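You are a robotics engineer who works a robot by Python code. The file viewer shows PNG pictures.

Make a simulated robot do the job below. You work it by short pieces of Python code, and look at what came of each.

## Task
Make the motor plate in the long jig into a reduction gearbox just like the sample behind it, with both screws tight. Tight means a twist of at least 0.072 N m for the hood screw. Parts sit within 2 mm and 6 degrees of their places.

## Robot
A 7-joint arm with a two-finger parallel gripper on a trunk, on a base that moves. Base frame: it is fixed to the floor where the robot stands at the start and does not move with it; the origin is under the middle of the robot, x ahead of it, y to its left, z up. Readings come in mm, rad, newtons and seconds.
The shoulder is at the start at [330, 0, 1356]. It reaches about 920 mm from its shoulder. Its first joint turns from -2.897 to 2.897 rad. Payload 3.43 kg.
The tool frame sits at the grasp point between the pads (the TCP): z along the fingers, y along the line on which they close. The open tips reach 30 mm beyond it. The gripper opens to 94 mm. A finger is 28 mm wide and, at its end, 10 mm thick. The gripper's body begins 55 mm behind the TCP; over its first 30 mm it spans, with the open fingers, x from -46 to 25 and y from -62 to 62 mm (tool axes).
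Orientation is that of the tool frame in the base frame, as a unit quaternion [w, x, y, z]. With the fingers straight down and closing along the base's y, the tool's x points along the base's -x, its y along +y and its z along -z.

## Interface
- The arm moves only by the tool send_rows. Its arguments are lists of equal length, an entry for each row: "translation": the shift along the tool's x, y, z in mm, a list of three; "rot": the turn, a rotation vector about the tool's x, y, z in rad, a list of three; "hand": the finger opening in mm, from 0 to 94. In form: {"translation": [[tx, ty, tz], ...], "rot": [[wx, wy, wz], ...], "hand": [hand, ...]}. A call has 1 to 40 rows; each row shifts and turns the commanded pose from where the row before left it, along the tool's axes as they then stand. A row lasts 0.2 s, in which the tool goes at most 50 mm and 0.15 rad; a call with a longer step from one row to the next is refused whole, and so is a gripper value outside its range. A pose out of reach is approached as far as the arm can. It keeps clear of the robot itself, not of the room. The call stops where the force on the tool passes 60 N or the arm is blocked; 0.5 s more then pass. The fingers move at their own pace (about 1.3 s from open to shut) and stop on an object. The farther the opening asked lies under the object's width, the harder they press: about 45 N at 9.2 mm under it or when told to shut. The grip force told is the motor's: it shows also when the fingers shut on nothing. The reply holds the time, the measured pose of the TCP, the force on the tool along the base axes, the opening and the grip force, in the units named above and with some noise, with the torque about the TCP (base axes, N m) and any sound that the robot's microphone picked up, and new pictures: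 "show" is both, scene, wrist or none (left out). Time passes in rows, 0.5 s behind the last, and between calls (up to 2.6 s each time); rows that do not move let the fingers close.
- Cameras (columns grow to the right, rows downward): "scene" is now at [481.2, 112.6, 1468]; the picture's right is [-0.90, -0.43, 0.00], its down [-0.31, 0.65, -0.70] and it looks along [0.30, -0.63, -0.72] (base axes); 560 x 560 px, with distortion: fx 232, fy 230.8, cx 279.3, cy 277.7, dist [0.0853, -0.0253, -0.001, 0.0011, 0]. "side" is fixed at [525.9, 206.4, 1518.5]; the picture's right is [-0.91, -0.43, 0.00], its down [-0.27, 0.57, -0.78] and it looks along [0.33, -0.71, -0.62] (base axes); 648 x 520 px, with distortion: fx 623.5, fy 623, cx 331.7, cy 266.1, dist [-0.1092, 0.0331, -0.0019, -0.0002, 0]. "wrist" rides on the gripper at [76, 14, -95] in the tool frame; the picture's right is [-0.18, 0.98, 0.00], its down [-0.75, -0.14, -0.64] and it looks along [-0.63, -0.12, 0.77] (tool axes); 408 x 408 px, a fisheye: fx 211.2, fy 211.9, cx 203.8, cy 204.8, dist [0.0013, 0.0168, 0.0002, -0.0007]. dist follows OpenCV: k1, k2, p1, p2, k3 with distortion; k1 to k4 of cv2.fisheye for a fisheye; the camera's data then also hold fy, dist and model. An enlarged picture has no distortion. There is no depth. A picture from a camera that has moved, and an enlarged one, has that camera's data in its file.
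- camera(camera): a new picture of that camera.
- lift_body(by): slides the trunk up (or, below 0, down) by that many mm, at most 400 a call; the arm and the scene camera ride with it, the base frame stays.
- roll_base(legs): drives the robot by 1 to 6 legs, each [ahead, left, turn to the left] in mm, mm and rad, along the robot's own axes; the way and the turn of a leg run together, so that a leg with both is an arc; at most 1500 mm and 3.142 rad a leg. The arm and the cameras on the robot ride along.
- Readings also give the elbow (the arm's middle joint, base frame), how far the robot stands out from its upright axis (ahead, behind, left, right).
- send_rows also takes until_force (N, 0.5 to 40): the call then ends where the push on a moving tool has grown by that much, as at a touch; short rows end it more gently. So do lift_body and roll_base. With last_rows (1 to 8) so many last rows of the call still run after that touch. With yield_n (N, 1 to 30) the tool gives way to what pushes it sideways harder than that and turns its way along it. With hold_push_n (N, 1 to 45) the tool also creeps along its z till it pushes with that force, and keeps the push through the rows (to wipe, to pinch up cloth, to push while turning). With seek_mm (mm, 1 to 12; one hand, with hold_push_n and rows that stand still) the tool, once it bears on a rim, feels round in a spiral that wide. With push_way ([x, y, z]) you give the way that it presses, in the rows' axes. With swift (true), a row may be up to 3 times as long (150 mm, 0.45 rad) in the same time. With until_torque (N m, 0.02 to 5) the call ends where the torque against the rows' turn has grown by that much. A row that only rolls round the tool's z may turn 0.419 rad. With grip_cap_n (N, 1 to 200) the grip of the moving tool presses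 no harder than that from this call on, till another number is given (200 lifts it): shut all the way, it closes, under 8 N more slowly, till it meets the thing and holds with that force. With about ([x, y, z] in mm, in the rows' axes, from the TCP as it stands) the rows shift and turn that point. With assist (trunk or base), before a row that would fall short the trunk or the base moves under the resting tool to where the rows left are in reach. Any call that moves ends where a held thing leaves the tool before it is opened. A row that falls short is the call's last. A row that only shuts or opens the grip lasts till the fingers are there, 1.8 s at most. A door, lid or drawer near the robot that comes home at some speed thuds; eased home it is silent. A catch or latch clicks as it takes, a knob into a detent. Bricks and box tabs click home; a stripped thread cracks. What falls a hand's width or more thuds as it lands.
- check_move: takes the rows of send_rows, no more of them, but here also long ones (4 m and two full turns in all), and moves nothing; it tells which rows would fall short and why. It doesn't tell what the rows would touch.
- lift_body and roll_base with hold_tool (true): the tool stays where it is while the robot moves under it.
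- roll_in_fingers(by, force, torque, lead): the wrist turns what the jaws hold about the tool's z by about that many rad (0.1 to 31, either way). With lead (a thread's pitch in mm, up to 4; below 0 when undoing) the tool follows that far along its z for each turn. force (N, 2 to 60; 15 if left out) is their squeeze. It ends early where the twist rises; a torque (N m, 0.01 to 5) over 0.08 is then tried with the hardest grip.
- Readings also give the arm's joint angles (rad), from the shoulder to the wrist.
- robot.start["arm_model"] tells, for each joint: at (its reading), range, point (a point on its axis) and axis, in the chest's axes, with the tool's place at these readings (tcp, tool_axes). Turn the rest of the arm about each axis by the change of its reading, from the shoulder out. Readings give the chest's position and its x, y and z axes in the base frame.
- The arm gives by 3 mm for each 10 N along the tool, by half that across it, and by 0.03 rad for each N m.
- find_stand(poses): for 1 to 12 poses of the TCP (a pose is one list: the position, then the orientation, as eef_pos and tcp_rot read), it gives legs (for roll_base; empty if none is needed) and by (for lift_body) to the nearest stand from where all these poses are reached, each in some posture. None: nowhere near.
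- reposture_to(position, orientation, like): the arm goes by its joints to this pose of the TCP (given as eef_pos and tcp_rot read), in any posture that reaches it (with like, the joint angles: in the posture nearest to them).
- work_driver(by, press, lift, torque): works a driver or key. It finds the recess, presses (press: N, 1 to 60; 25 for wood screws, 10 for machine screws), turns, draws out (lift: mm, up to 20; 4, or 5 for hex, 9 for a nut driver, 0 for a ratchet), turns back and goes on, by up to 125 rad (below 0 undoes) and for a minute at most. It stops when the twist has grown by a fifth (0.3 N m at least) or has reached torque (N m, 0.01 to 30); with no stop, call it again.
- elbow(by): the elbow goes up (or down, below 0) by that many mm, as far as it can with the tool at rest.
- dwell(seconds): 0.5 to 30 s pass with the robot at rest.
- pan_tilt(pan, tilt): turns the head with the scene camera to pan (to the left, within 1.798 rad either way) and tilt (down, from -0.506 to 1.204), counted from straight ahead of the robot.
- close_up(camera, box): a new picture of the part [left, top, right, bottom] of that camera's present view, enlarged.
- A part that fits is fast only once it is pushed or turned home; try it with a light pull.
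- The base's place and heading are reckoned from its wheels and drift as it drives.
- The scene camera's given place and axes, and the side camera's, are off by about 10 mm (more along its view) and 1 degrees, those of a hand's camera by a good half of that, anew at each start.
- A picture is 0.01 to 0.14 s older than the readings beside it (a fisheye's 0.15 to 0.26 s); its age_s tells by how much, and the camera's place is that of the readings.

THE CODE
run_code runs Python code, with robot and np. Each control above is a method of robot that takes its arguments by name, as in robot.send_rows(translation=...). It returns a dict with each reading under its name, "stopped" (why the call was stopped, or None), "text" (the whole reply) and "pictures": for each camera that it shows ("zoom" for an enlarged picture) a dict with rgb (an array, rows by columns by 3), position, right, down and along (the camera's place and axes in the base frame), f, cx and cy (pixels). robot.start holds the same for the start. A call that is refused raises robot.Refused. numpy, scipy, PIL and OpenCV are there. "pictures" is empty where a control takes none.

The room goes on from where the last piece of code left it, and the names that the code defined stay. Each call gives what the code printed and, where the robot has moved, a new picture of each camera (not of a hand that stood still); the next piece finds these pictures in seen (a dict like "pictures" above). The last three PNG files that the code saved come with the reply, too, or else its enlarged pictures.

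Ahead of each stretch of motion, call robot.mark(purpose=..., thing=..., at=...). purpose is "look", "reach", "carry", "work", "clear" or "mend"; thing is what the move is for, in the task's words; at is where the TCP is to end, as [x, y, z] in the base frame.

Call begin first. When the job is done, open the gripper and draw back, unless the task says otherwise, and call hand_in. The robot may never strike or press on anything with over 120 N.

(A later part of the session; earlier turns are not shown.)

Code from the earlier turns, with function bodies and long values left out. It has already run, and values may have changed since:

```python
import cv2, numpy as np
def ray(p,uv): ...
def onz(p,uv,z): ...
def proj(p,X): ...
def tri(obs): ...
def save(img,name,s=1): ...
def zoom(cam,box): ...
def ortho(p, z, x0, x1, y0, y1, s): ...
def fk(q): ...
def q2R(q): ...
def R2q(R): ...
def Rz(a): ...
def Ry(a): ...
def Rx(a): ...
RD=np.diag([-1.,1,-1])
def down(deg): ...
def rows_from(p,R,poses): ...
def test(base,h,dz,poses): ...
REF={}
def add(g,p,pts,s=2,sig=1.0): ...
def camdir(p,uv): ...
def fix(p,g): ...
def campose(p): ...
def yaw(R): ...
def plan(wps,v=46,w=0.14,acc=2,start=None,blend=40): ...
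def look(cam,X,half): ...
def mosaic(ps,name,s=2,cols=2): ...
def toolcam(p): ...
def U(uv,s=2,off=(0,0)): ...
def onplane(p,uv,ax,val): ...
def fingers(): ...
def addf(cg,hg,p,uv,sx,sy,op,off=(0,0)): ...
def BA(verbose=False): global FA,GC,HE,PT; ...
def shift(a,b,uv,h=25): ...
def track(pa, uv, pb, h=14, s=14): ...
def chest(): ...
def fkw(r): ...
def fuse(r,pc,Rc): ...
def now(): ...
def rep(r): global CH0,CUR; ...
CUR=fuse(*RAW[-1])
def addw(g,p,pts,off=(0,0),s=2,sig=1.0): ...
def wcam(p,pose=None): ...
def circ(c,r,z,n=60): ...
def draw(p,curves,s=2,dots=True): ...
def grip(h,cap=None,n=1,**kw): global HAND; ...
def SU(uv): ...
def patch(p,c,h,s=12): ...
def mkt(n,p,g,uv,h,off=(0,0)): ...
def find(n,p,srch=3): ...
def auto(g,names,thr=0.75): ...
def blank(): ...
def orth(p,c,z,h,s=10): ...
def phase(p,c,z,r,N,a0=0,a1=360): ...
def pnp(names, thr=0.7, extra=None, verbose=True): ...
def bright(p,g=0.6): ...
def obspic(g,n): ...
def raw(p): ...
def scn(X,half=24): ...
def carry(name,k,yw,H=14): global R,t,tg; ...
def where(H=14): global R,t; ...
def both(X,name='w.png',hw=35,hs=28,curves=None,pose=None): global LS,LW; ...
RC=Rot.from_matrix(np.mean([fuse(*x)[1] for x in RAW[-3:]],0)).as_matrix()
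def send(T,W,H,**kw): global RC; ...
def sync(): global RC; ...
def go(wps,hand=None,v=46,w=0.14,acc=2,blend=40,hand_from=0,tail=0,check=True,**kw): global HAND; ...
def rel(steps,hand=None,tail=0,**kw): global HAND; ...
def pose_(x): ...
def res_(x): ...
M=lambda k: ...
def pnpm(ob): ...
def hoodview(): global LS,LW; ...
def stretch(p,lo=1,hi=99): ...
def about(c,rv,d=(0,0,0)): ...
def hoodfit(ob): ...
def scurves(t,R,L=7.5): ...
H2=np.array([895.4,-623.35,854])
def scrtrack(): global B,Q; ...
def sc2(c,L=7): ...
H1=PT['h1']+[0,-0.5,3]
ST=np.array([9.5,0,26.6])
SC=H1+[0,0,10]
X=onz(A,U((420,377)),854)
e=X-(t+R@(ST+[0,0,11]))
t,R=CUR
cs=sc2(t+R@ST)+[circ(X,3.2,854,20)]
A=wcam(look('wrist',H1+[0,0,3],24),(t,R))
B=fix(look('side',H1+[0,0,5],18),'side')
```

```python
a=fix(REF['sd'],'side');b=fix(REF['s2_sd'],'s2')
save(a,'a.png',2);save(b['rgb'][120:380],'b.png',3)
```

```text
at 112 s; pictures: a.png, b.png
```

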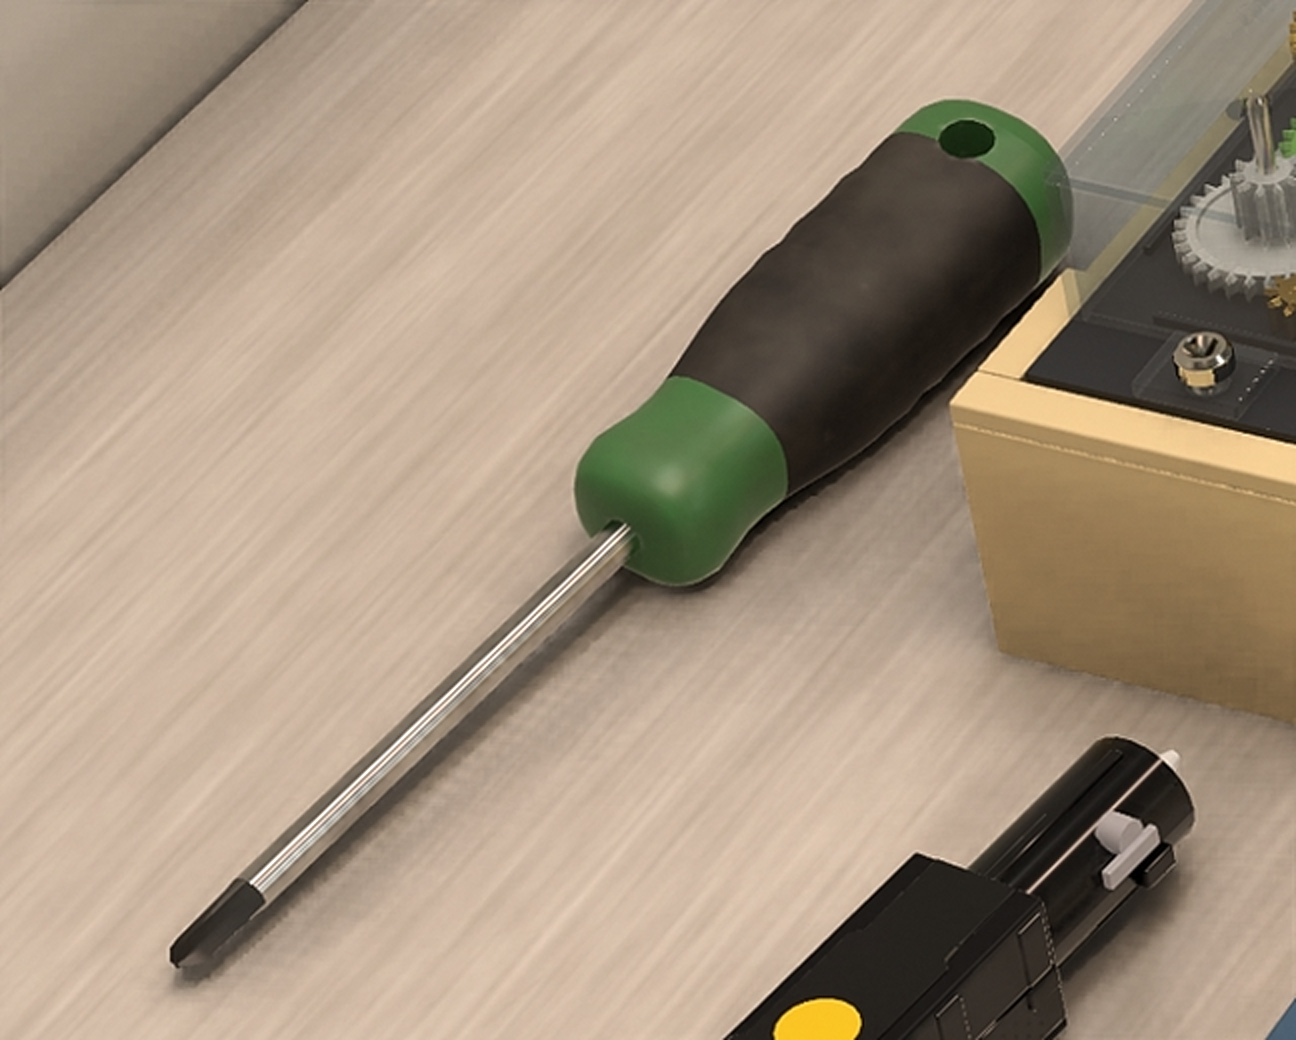

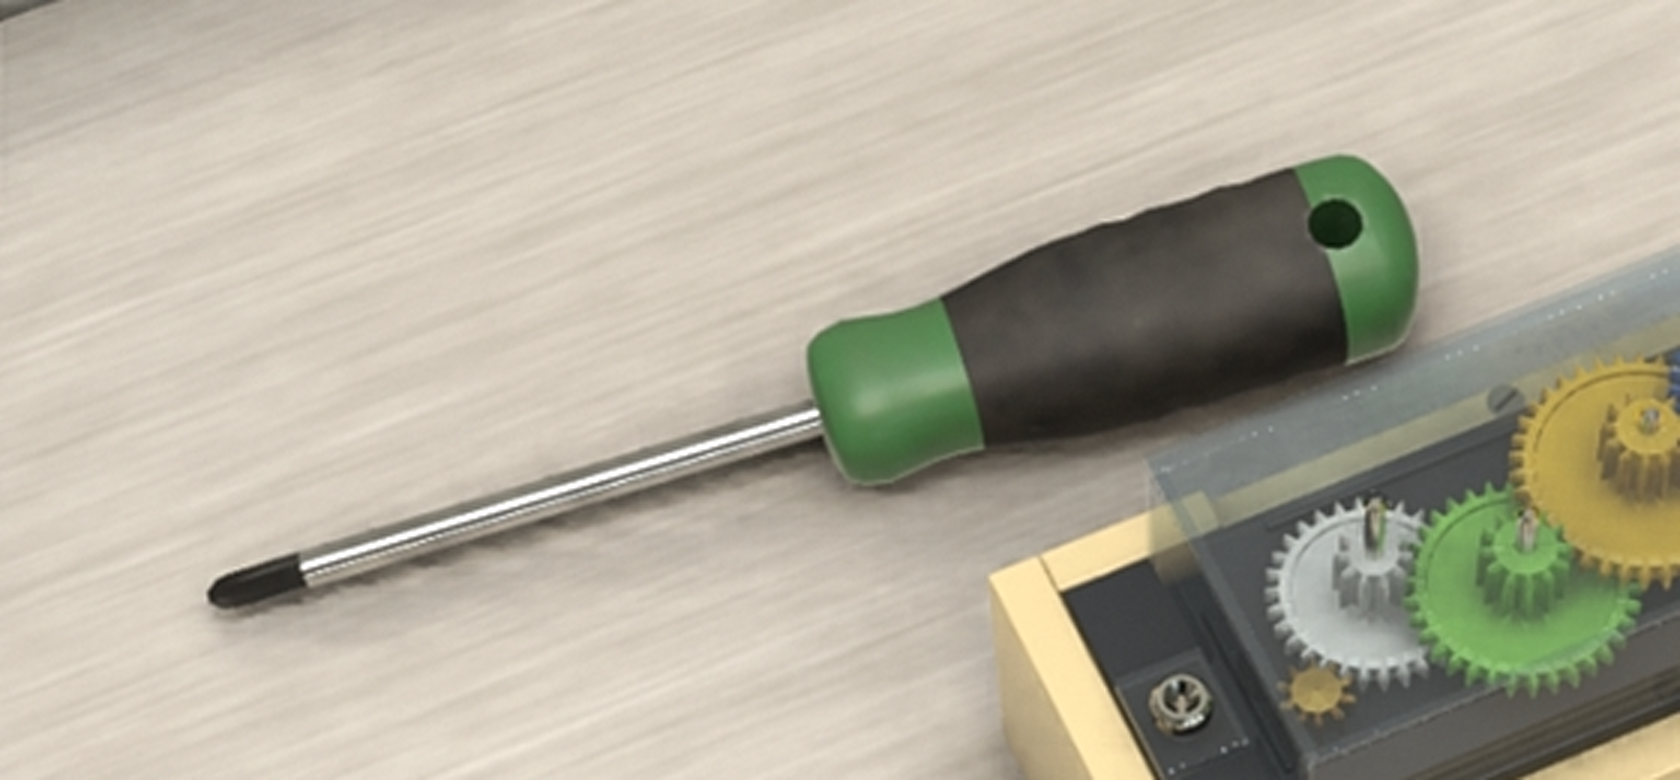

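```python
V=lambda uv:U(uv,3)+[0,120]
SD={}
for n,u1,u2 in [('tip',(174,961),(209,596)),('black',(251,894),(302,570)),('neck',(622,537),(822,416)),('hole',(967,138),(1335,223))]:
    SD[n],e=tri([(a,U(u1)),(b,V(u2))]);print(n,SD[n],e[0])
ax=SD['neck']-SD['tip'];ax/=np.linalg.norm(ax);print(ax)
def prof(p,uv,o,ax):
    d=ray(p,uv)[0];n=np.cross(ax,d);n/=np.linalg.norm(n)
    s=np.linalg.lstsq(np.array([ax,-d]).T,p['position']-o,rcond=None)[0][0];return round(s,1),round((p['position']-o)@n,1)
for uv in [(845,319),(875,486),(941,298),(984,447),(1060,238),(1100,434),(1170,201),(1220,403),(1296,167),(1348,362),(1345,154),(1390,348),(1416,250)]:print(prof(b,V(uv),SD['tip'],ax),end=' ')
print()
for uv in [(590,445),(720,570),(668,380),(787,496),(760,260),(910,415),(892,135),(1040,278)]:print(prof(a,U(uv),SD['tip'],ax),end=' ')
print()
# table edge
for uv in [(480,1117),(1118,783)]:print(onz(fix(REF['s2_jig'],'s2'),U(uv),799.6))
for uv in [(682,1118),(1118,892)]:print(onz(fix(REF['s2_mat'],'s2'),U(uv),799.6))
q=fix(zoom('scene',[40,180,330,470]),'s2')
save(ortho(q,799.6,720,1320,-700,100,1.3),'top.png')
```

```text
tip [1184.74 -330.97  805.22] 0.2236460451735975
black [1183.41 -346.43  806.34] 0.05973017646900796
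neck [1181.75 -433.89  809.58] 0.34680123650055694
hole [1174.83 -520.78  831.28] 0.05318158357189428
[-0.03 -1.    0.04]
(np.float64(111.4), np.float64(13.7)) (np.float64(108.1), np.float64(-13.7)) (np.float64(127.4), np.float64(12.6)) (np.float64(127.2), np.float64(-12.7)) (np.float64(149.1), np.float64(16.6)) (np.float64(146.2), np.float64(-16.1)) (np.float64(168.3), np.float64(17.3)) (np.float64(166.8), np.float64(-16.8)) (np.float64(190.0), np.float64(16.9)) (np.float64(189.4), np.float64(-16.3)) (np.float64(198.5), np.float64(16.7)) (np.float64(196.8), np.float64(-16.1)) (np.float64(205.6), np.float64(-1.8)) 
(np.float64(110.6), np.float64(14.1)) (np.float64(110.8), np.float64(-13.8)) (np.float64(128.9), np.float64(13.2)) (np.float64(129.0), np.float64(-12.8)) (np.float64(156.8), np.float64(17.3)) (np.float64(155.9), np.float64(-17.1)) (np.float64(191.8), np.float64(17.6)) (np.float64(192.6), np.float64(-15.7)) 
[ 797.81 -504.45  799.6 ]
[ 812.7 -658.8  799.6]
[ 783.32 -346.87  799.6 ]
[ 793.43 -455.85  799.6 ]
at 112 s; pictures: top.png
```

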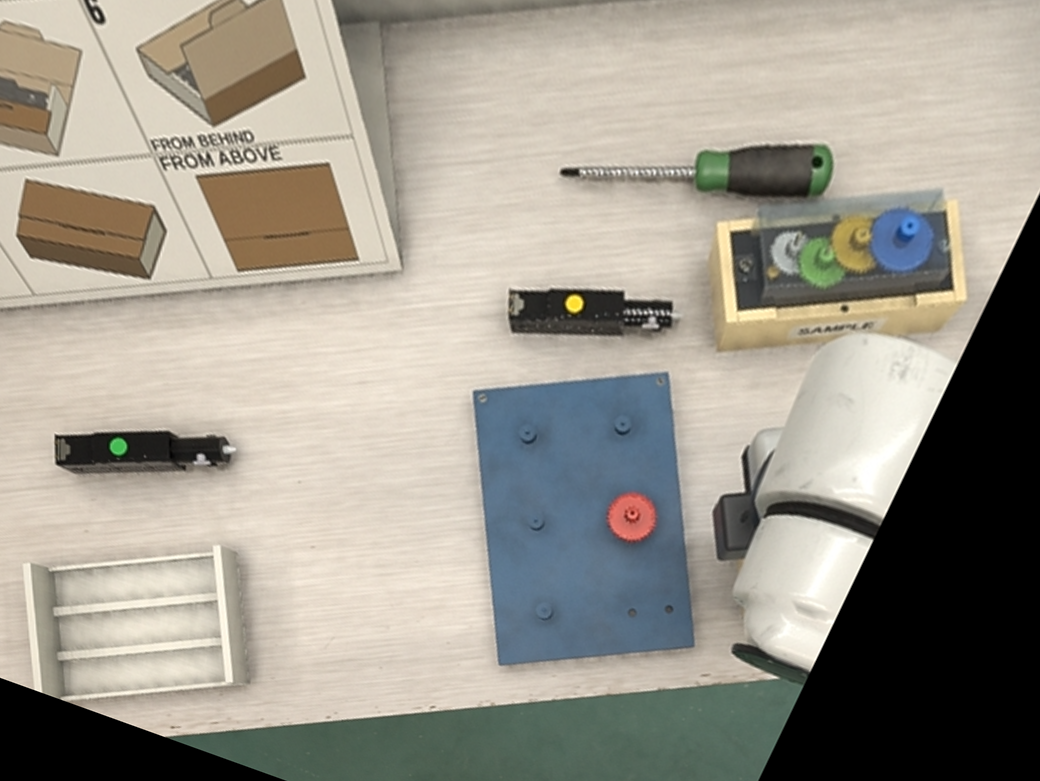

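```python
SDG=SD['tip']+ax*152;SDG[2]=833;RG=down(88.3)
un=np.array([np.cos(np.radians(5.4)),np.sin(np.radians(5.4)),0]);vn=np.array([-un[1],un[0],0])
E0=np.array([783.3,-346.9,799.6])+vn*150;print(E0,SDG)
def RP(yw,th): return Rz(np.radians(yw))@Ry(-np.radians(th))@RD
def chk(poses,dz=0):
    T,W=rows_from(CUR[0],RC,[(np.array(p,float)-[0,0,dz],R) for p,R in poses])
    return robot.check_move(translation=T,rot=W,hand=[50]*len(T))['text']
for dz in (-100,-130,-160):
    print(dz,chk([(CUR[0]+[0,0,60],RC),(SDG+[0,0,40],RG),(SDG,RG)],dz))
for dz in (0,-130):
  for yw in (5.4,15):
    P=E0+un*35
    print(dz,yw,chk([(CUR[0]+[0,0,60],RC),(P+[0,0,120],down(yw)),(P+[0,0,33],down(yw)),(P+[0,0,30],RP(yw,45)),(P+[0,0,16],RP(yw,87)),(P+[0,0,100],RP(yw,80)),(P+[30,-60,260],RP(yw,0)),(H1+[0,0,200],down(yw)),(H1+[0,0,160],down(yw))],dz))
  print(dz,chk([(H1+[0,0,200],RC),(H1+[0,0,160],down(0)),(H1+[0,0,160],down(-70)),(H1+[0,0,160],down(90)),(H1+[0,0,160],down(220)),(H2+[0,0,200],down(90)),(H2+[0,0,160],down(90))],dz))
```

```text
[ 769.18 -197.57  799.6 ] [1180.33 -482.77  833.  ]
-100 every row is in reach
-130 every row is in reach
-160 every row is in reach
0 5.4 every row is in reach
0 15 would fall short: row 5, 6, 7 (row 5: joint 3 at its end (1 is at the shoulder); short by 11.0 mm and 0.506 rad; another posture of the arm reaches the last pose; with assist the robot looks for a place from which the rows are in reach)
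0 every row is in reach
-130 5.4 would fall short: row 7 (row 7: joint 6 at its end (1 is at the shoulder); short by 93.0 mm and 0.75 rad; another posture of the arm reaches the last pose; with assist the robot looks for a place from which the rows are in reach)
-130 15 would fall short: row 7 (row 7: joint 6 at its end (1 is at the shoulder); short by 91.0 mm and 0.733 rad; another posture of the arm reaches the last pose; with assist the robot looks for a place from which the rows are in reach)
-130 every row is in reach
at 112 s; pictures: scene, wrist, side
```

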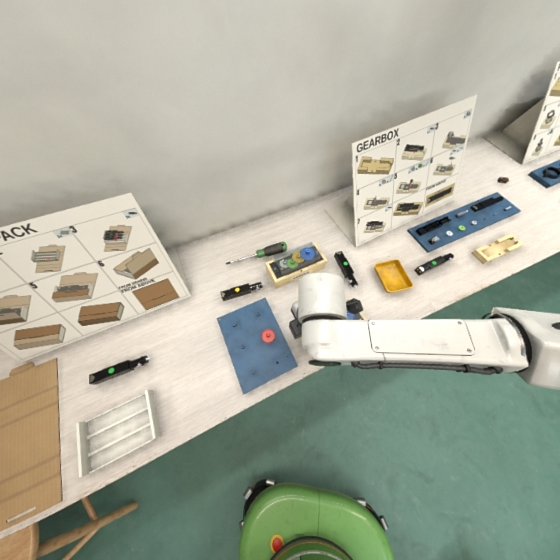

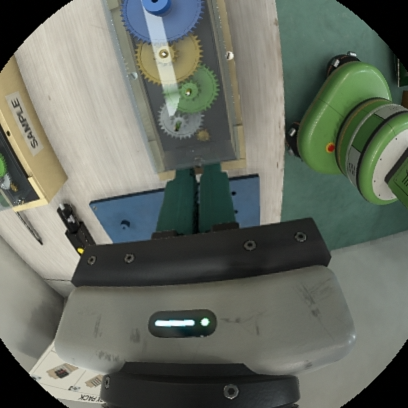

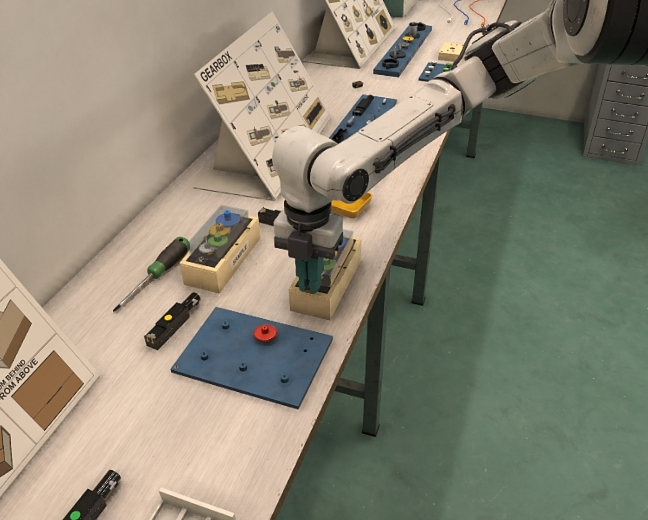

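```python
robot.mark(purpose='clear',thing='second hood screw',at=list(CUR[0]+[0,0,45]))
r=grip(20)
robot.mark(purpose='reach',thing='screwdriver',at=list(SDG))
p=CUR[0]
r=go([(p+[0,2,26],None),(p+[0,4,60],None),(SDG+[0,0,155],RG)],hand=52,hand_from=4,blend=30)
r=rep(robot.lift_body(by=-110));print(r['joint angles'],r['elbow'])
A=wcam(look('wrist',SDG-[0,0,15],70));B=fix(look('side',SDG,50),'side')
def sdc(tip,ax,ss=(110,130,160,190),rr=(13.8,13,17,17)):
    e1=np.cross(ax,[0.3,0.2,1]);e1/=np.linalg.norm(e1);e2=np.cross(ax,e1);tt=np.linspace(0,2*np.pi,36)[:,None]
    return [tip+ax*np.arange(0,207,6.)[:,None],np.vstack([tip+ax*s+r_*(np.cos(tt)*e1+np.sin(tt)*e2) for s,r_ in zip(ss,rr)])]
mosaic([draw(A,sdc(SD['tip'],ax)),draw(B,sdc(SD['tip'],ax))[112:928,240:1056]],'w.png',1)
Z=fix(look('side',PT['sh2']+[0,0,10],42),'side');save(draw(Z,sc2(np.r_[H1[:2],860.2])[:1]+sc2(np.r_[H2[:2],860.2])[:1])[112:928,240:1056],'a.png')
```

```text
t 113.2 stop None | p [ 879.52 -474.11  887.43] (eef [878.9, -474.6, 887.1] ) ypr [95.44 -0.29  0.08] F [-0.1, 0.0, -0.1] T [0.04, -0.01, 0.0] open 20.0 0.1
    {'mean force': [-0.09, 0.32, 0.48]}
t 115.6 stop None | p [1179.46 -484.02  987.77] (eef [1180.2, -484.9, 988.1] ) ypr [88.33 -0.25 -0.02] F [0.5, 0.8, 0.1] T [-0.02, 0.02, 0.0] open 51.9 0.1
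chest moved [514.8, -449.8, 1246.0]
t 117.6 stop None | p [1180.11 -485.93  878.33] (eef [1180.6, -485.8, 878.7] ) ypr [88.24 -0.11 -0.31] F [0.5, -0.2, -0.5] T [-0.01, -0.01, -0.03] open 51.9 0.1
[-0.045, 1.316, -1.63, 1.0, 1.384, -1.379, -0.972] [853.2, -573.2, 1150.9]
at 118 s; pictures: scene, wrist, side, w.png, a.png
```

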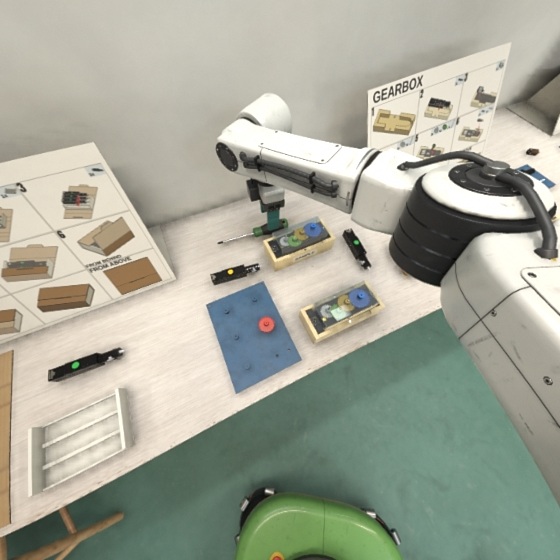

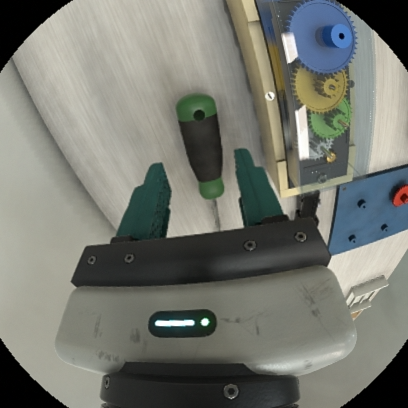

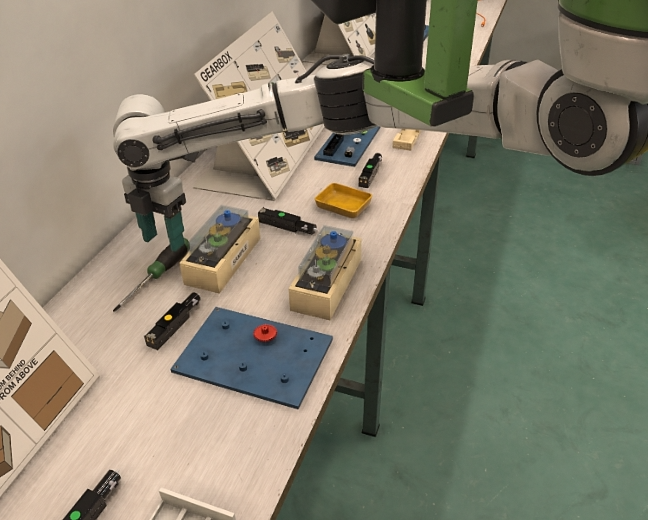

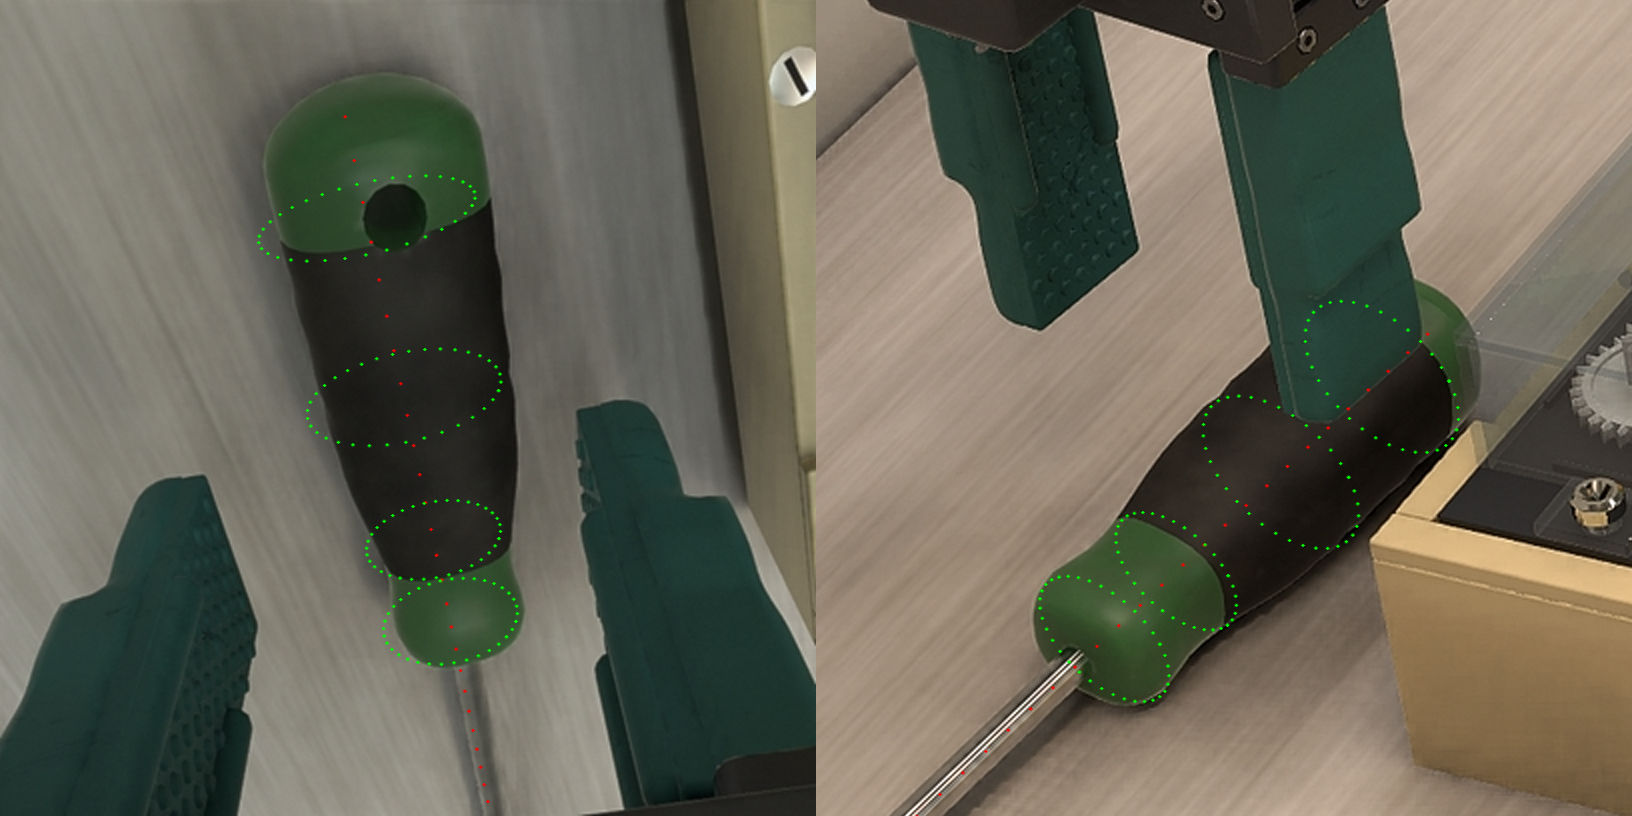

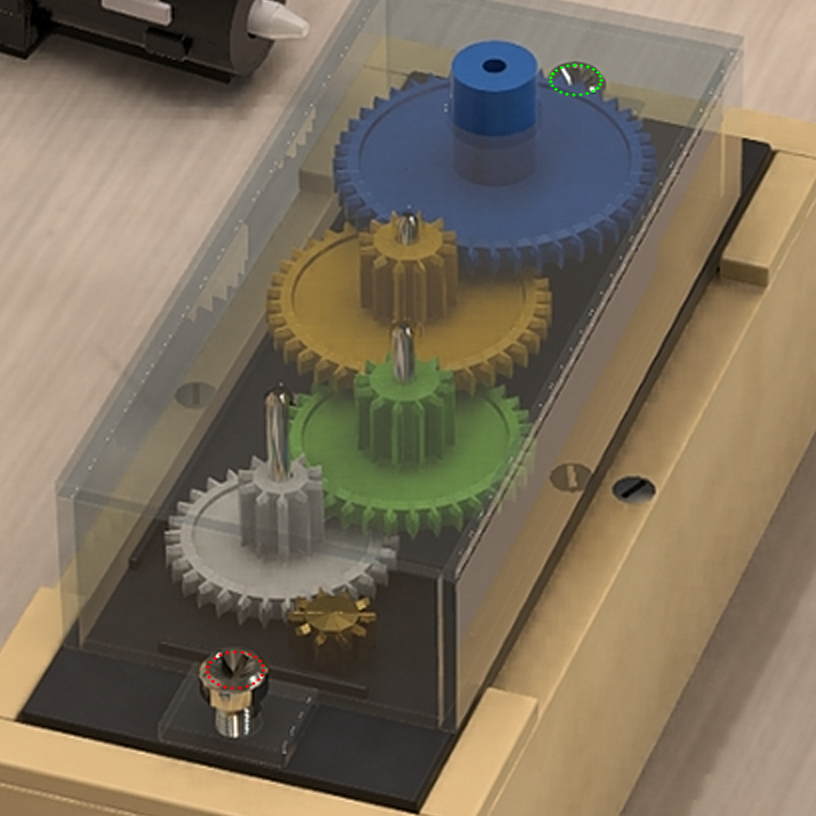

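```python
RG=down(87.4);SDG=np.array([1178.2,-483.5,833.5])
r=go([(SDG+[0,0,25],RG),(SDG,RG)],v=20,blend=10)
r=grip(0,cap=40)
PICK=(CUR[0].copy(),RC.copy())
A=wcam(look('wrist',SDG-[0,0,15],85));B=fix(look('side',SDG+[0,50,-15],55),'side')
mosaic([draw(A,sdc(SD['tip'],ax)),draw(B,sdc(SD['tip'],ax))[112:928,240:1056]],'w.png',1)
```

```text
t 118.9 stop None | p [1177.65 -483.29  832.64] (eef [1178.4, -483.3, 831.8] ) ypr [87.52 -0.2  -0.18] F [-0.6, -0.6, -0.2] T [0.0, 0.01, -0.01] open 51.9 0.0
t 120.2 stop None | p [1177.4  -483.96  832.45] (eef [1178.3, -483.0, 832.2] ) ypr [87.48 -0.19 -0.04] F [-1.5, 0.8, 1.2] T [-0.02, 0.03, 0.01] open 32.7 40.0
    {'mean force': [-0.3, -0.09, 0.25]}
at 120 s; pictures: scene, wrist, side, w.png
```

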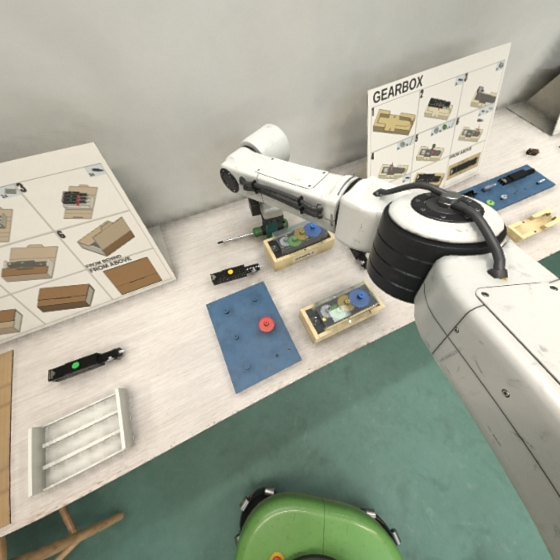

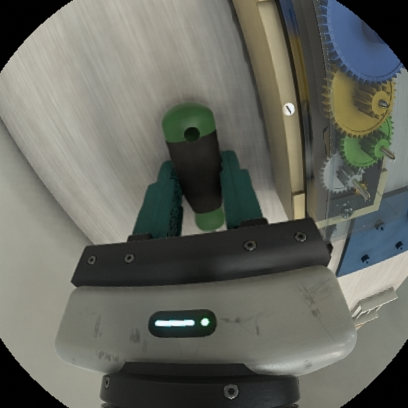

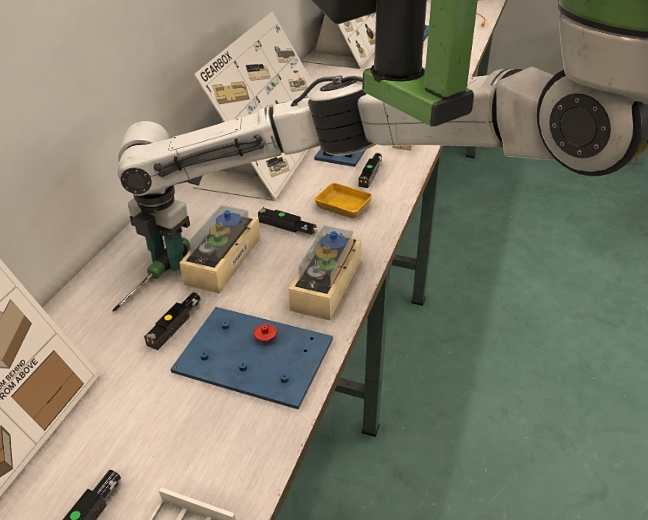

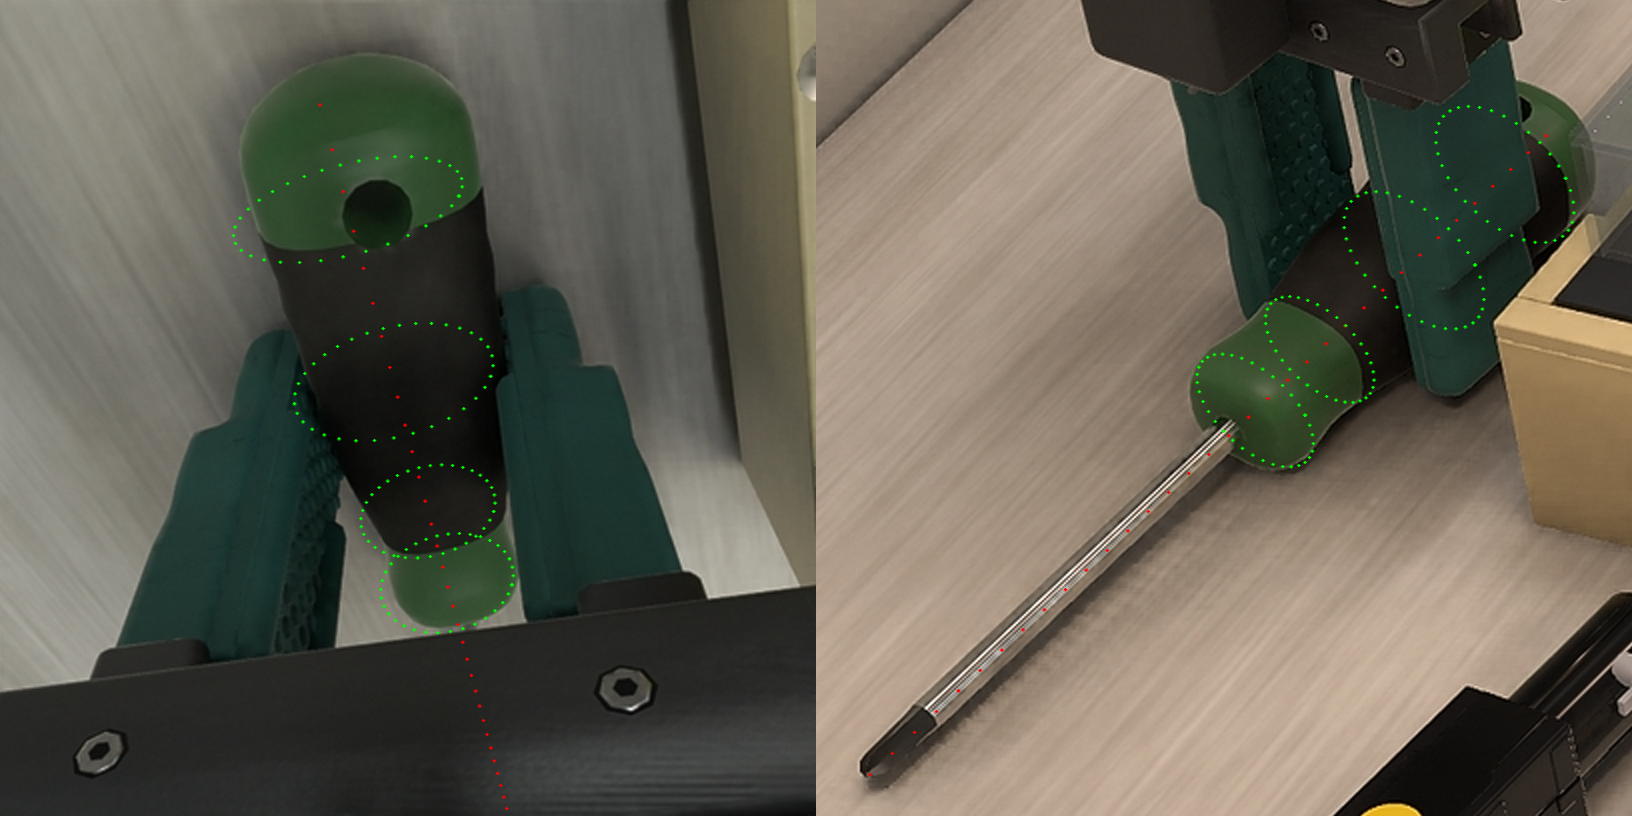

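```python
for dz in (110,55,0):
  for yw,dv in ((5.4,0),(-2,0),(5.4,25)):
    P=E0+un*35+vn*dv
    print(dz,yw,dv,chk([(CUR[0]+[0,0,110],RC),(P+[0,0,100],down(yw)),(P+[0,0,33],down(yw)),(P+[0,0,35],RP(yw,45)),(P+[0,0,16],RP(yw,87)),(P+[0,0,60],RP(yw,84)),(H1+[0,0,200],down(yw)),(H1+[0,0,160],down(yw)),(H1+[0,0,160],down(yw+100)),(H1+[0,0,160],down(yw+200)),(H1+[0,0,200],down(yw+80)),(P+[0,0,60],RP(yw,84)),(P+[0,0,16],RP(yw,87)),(P+[0,0,35],RP(yw,45)),(P+[0,0,33],down(yw))],dz)[:150])
```

```text
110 5.4 0 every row is in reach
110 -2 0 every row is in reach
110 5.4 25 every row is in reach
55 5.4 0 would fall short: row 7, 8, 9, 10, 11, 12, 13, 14, 15 (row 7: joint 3 at its end (1 is at the shoulder); short by 282.0 mm and 1.152 rad; another post
55 -2 0 would fall short: row 7, 8, 9, 12, 13, 14 (row 7: joint 4, 6 at its end (1 is at the shoulder); short by 117.0 mm and 0.471 rad; another posture of th
55 5.4 25 would fall short: row 7, 8, 9, 12, 13, 14 (row 7: joint 4, 6 at its end (1 is at the shoulder); short by 121.0 mm and 0.471 rad; another posture of th
0 5.4 0 would fall short: row 7, 8, 9, 10, 11, 12, 13 (row 7: joint 3, 4 at its end (1 is at the shoulder); short by 184.0 mm and 0.75 rad; another posture of
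0 -2 0 would fall short: row 7, 10, 11, 12, 13, 14, 15 (row 7: joint 2, 6 at its end (1 is at the shoulder); short by 13.0 mm and 0.052 rad; another posture 
0 5.4 25 would fall short: row 7, 8, 9, 10, 11, 12 (row 7: joint 3, 4 at its end (1 is at the shoulder); short by 180.0 mm and 0.698 rad; another posture of th
at 120 s; pictures: scene, wrist, side
```

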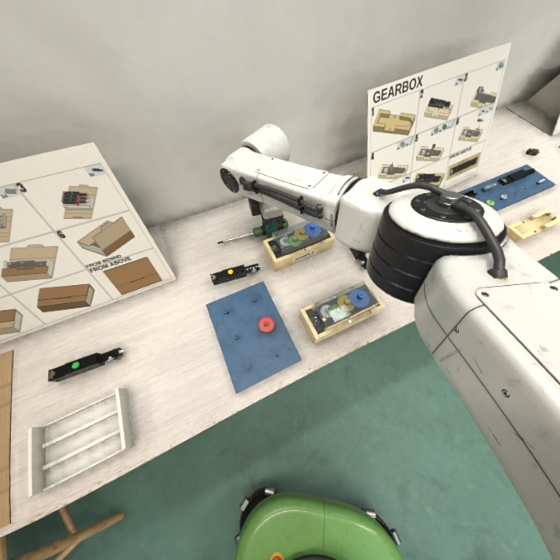

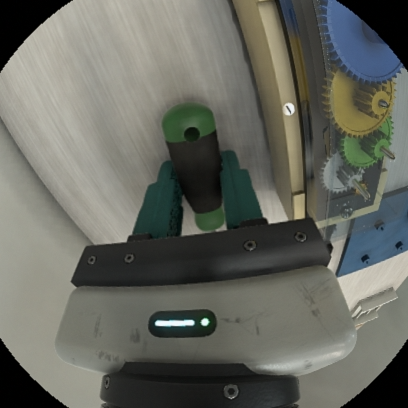

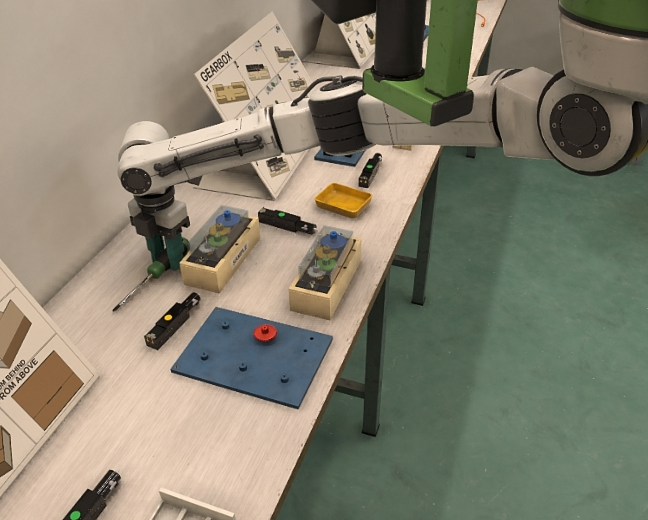

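```python
YW=3.0;E1=E0+vn*8;PL=E1+un*38+[0,0,33]
robot.mark(purpose='carry',thing='screwdriver (to the bench edge, to take it from behind)',at=list(PL))
r=rep(robot.lift_body(by=110))
assert r['opening']>30
r=go([(PL+[0,0,75],down(YW)),(PL+[0,0,6],down(YW))],blend=45,acc=3)
r=rel([([0,0,-10],0,8)],until_force=2.5,tail=2)
print(r['joint angles'],r['elbow'],r['chest position'])
def sdpose(P,R):
    Q=R@PICK[1].T;return P+Q@(np.array([1184.7,-331,805.3])-PICK[0]),Q@np.array([-0.044,-0.9977,0.052])
tp,ax2=sdpose(CUR[0],RC)
A=wcam(look('wrist',CUR[0]-[0,0,15],85));B=fix(look('side',tp+ax2*100,62),'side')
mosaic([draw(A,sdc(tp,ax2)),draw(B,sdc(tp,ax2),1)],'w.png',1)
```

```text
chest moved [515.1, -449.7, 1356.9]
t 122.2 stop None | p [1177.3  -483.25  942.37] (eef [1178.1, -482.4, 943.2] ) ypr [87.51 -0.16 -0.05] F [0.4, -0.2, -0.9] T [-0.03, 0.0, 0.02] open 32.7 39.5
t 125.9 stop None | p [ 806.66 -185.41  836.96] (eef [806.8, -184.6, 836.4] ) ypr [3.09 0.04 0.04] F [-0.2, -0.5, -0.5] T [0.0, 0.04, -0.01] open 32.7 40.1
t 127.7 stop stopped in row 6: the force on the tool changed by as much as was asked; the commanded pose now lies on the row's line, as far along as the tool got | p [ 808.3  -184.39  834.31] (eef [809.3, -185.4, 834.4] ) ypr [ 3.15 -0.01  0.12] F [-0.1, -0.2, 0.2] T [0.0, 0.0, -0.02] open 32.7 40.1
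    {'stopped in row 6': "the force on the tool changed by as much as was asked; the commanded pose now lies on the row's line, as far along as the tool got"}
[-0.023, 0.616, -1.904, 1.883, 0.579, -1.639, 1.484] [714.6, -512.9, 1050.7] [515.0, -449.6, 1356.8]
at 128 s; pictures: scene, wrist, side, w.png
```

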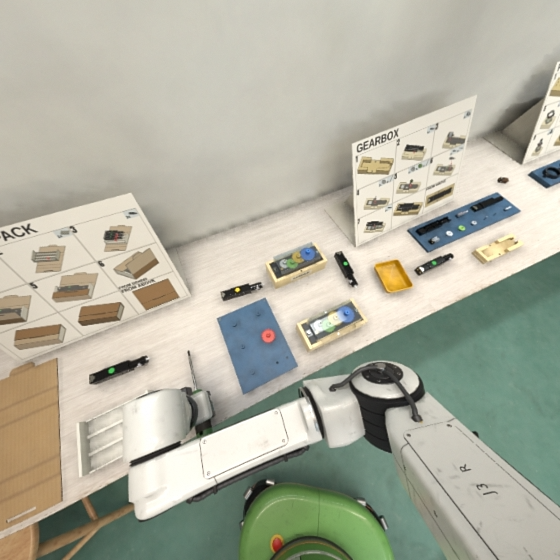

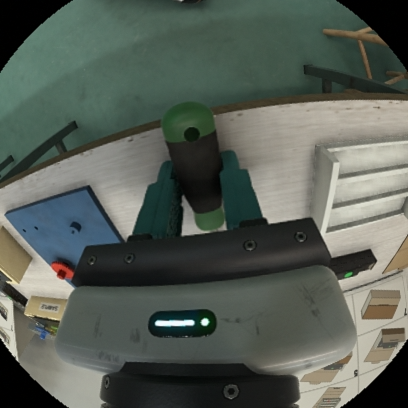

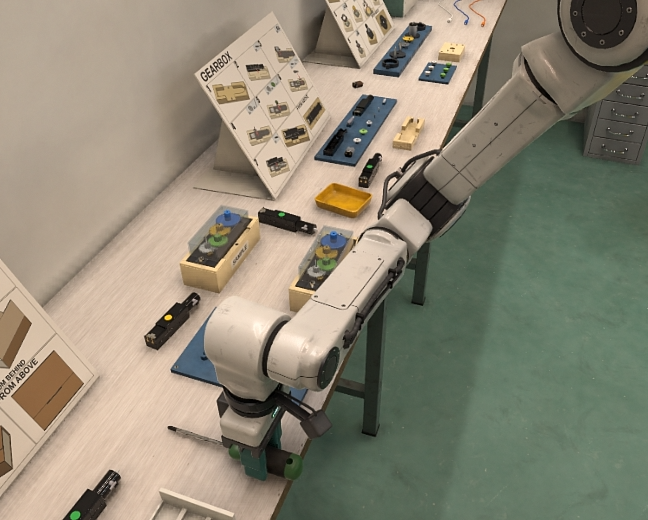

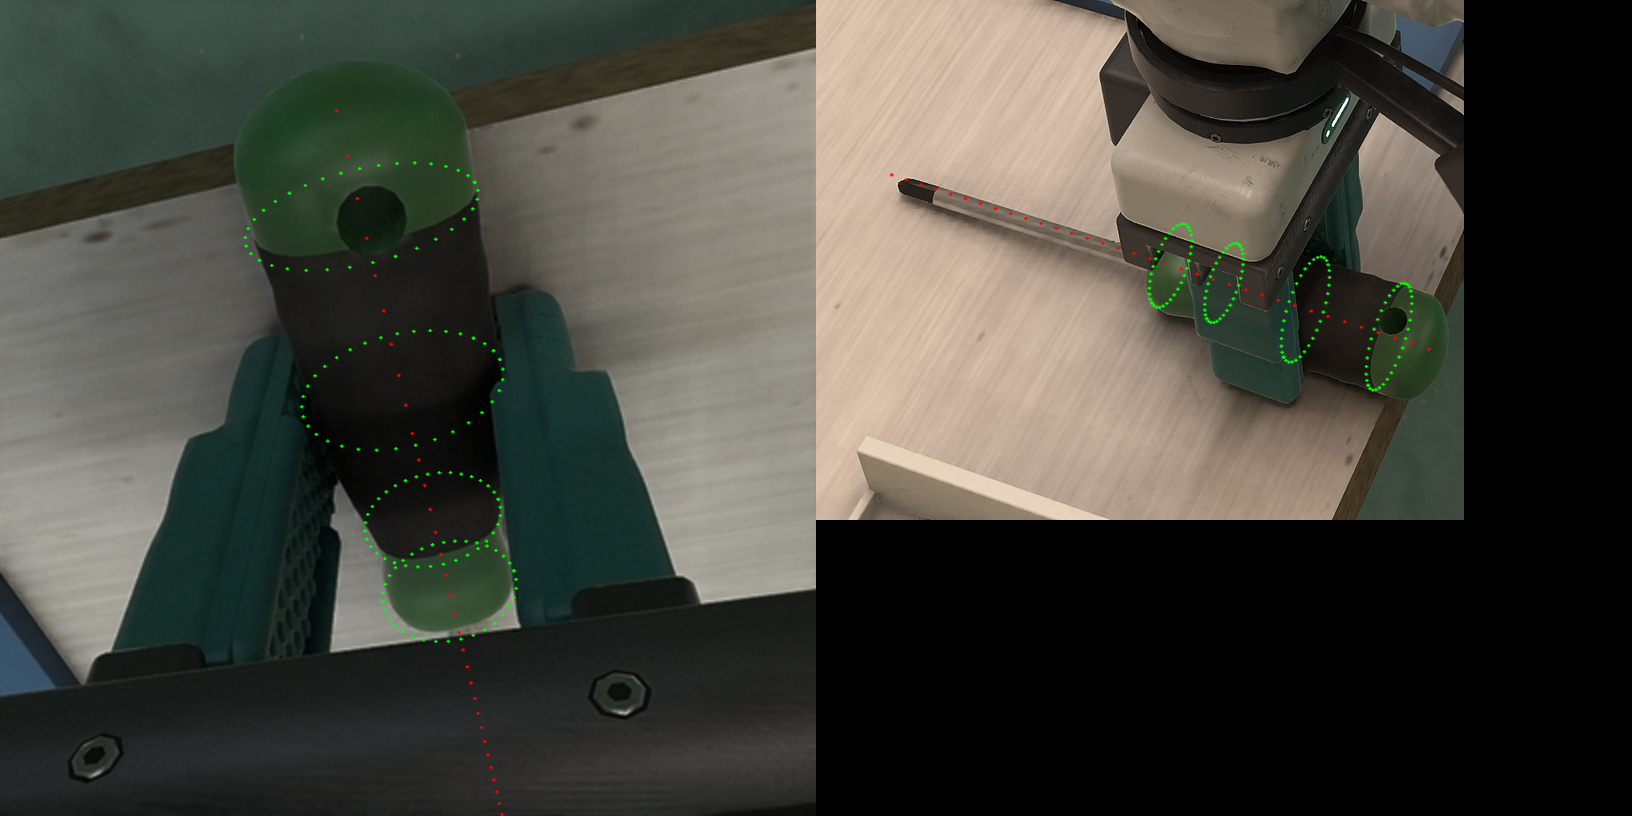

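```python
LAY=(CUR[0].copy(),RC.copy())
dd=np.array([np.cos(np.radians(YW)),np.sin(np.radians(YW)),0])
C0=np.r_[(CUR[0]-dd*2)[:2],815.3]
robot.mark(purpose='reach',thing='screwdriver (from behind)',at=list(C0-dd*8))
r=grip(56)
SWING=[(C0+[0,0,lift]-RP(YW,th)@[0,0,19],RP(YW,th)) for th,lift in ((10,4),(25,8),(45,9),(65,9),(80,7),(87,5))]
r=go(SWING,blend=8,tail=2)
print(r['joint angles'],r['elbow'],r['chest position'])
B=fix(look('side',tp+ax2*105,56),'side');Q=scn(tp+ax2*105,48)
save(draw(B,sdc(tp,ax2)[:1])[200:900],'a.png');save(draw(Q,sdc(tp,ax2)[:1]+[np.array([PT['mA']])]),'b.png')
```

```text
t 128.6 stop None | p [ 808.57 -184.71  833.83] (eef [809.4, -185.4, 834.1] ) ypr [ 3.18 -0.01  0.05] F [-0.3, 0.0, -0.4] T [0.0, 0.03, -0.01] open 56.2 0.1
    {'mean force': [-0.19, -0.04, -0.16]}
t 131.7 stop None | p [ 786.72 -186.43  821.43] (eef [787.6, -186.2, 822.1] ) ypr [  9.11 -86.96  -6.3 ] F [-0.6, -0.3, -0.1] T [0.0, 0.0, -0.02] open 56.2 0.1
    {'mean force': [0.24, 0.34, -0.2]}
[-0.152, 0.429, -2.412, 1.22, -1.009, -1.751, 2.239] [645.8, -470.8, 1012.1] [515.0, -449.6, 1357.0]
at 132 s; pictures: scene, wrist, side, a.png, b.png
```

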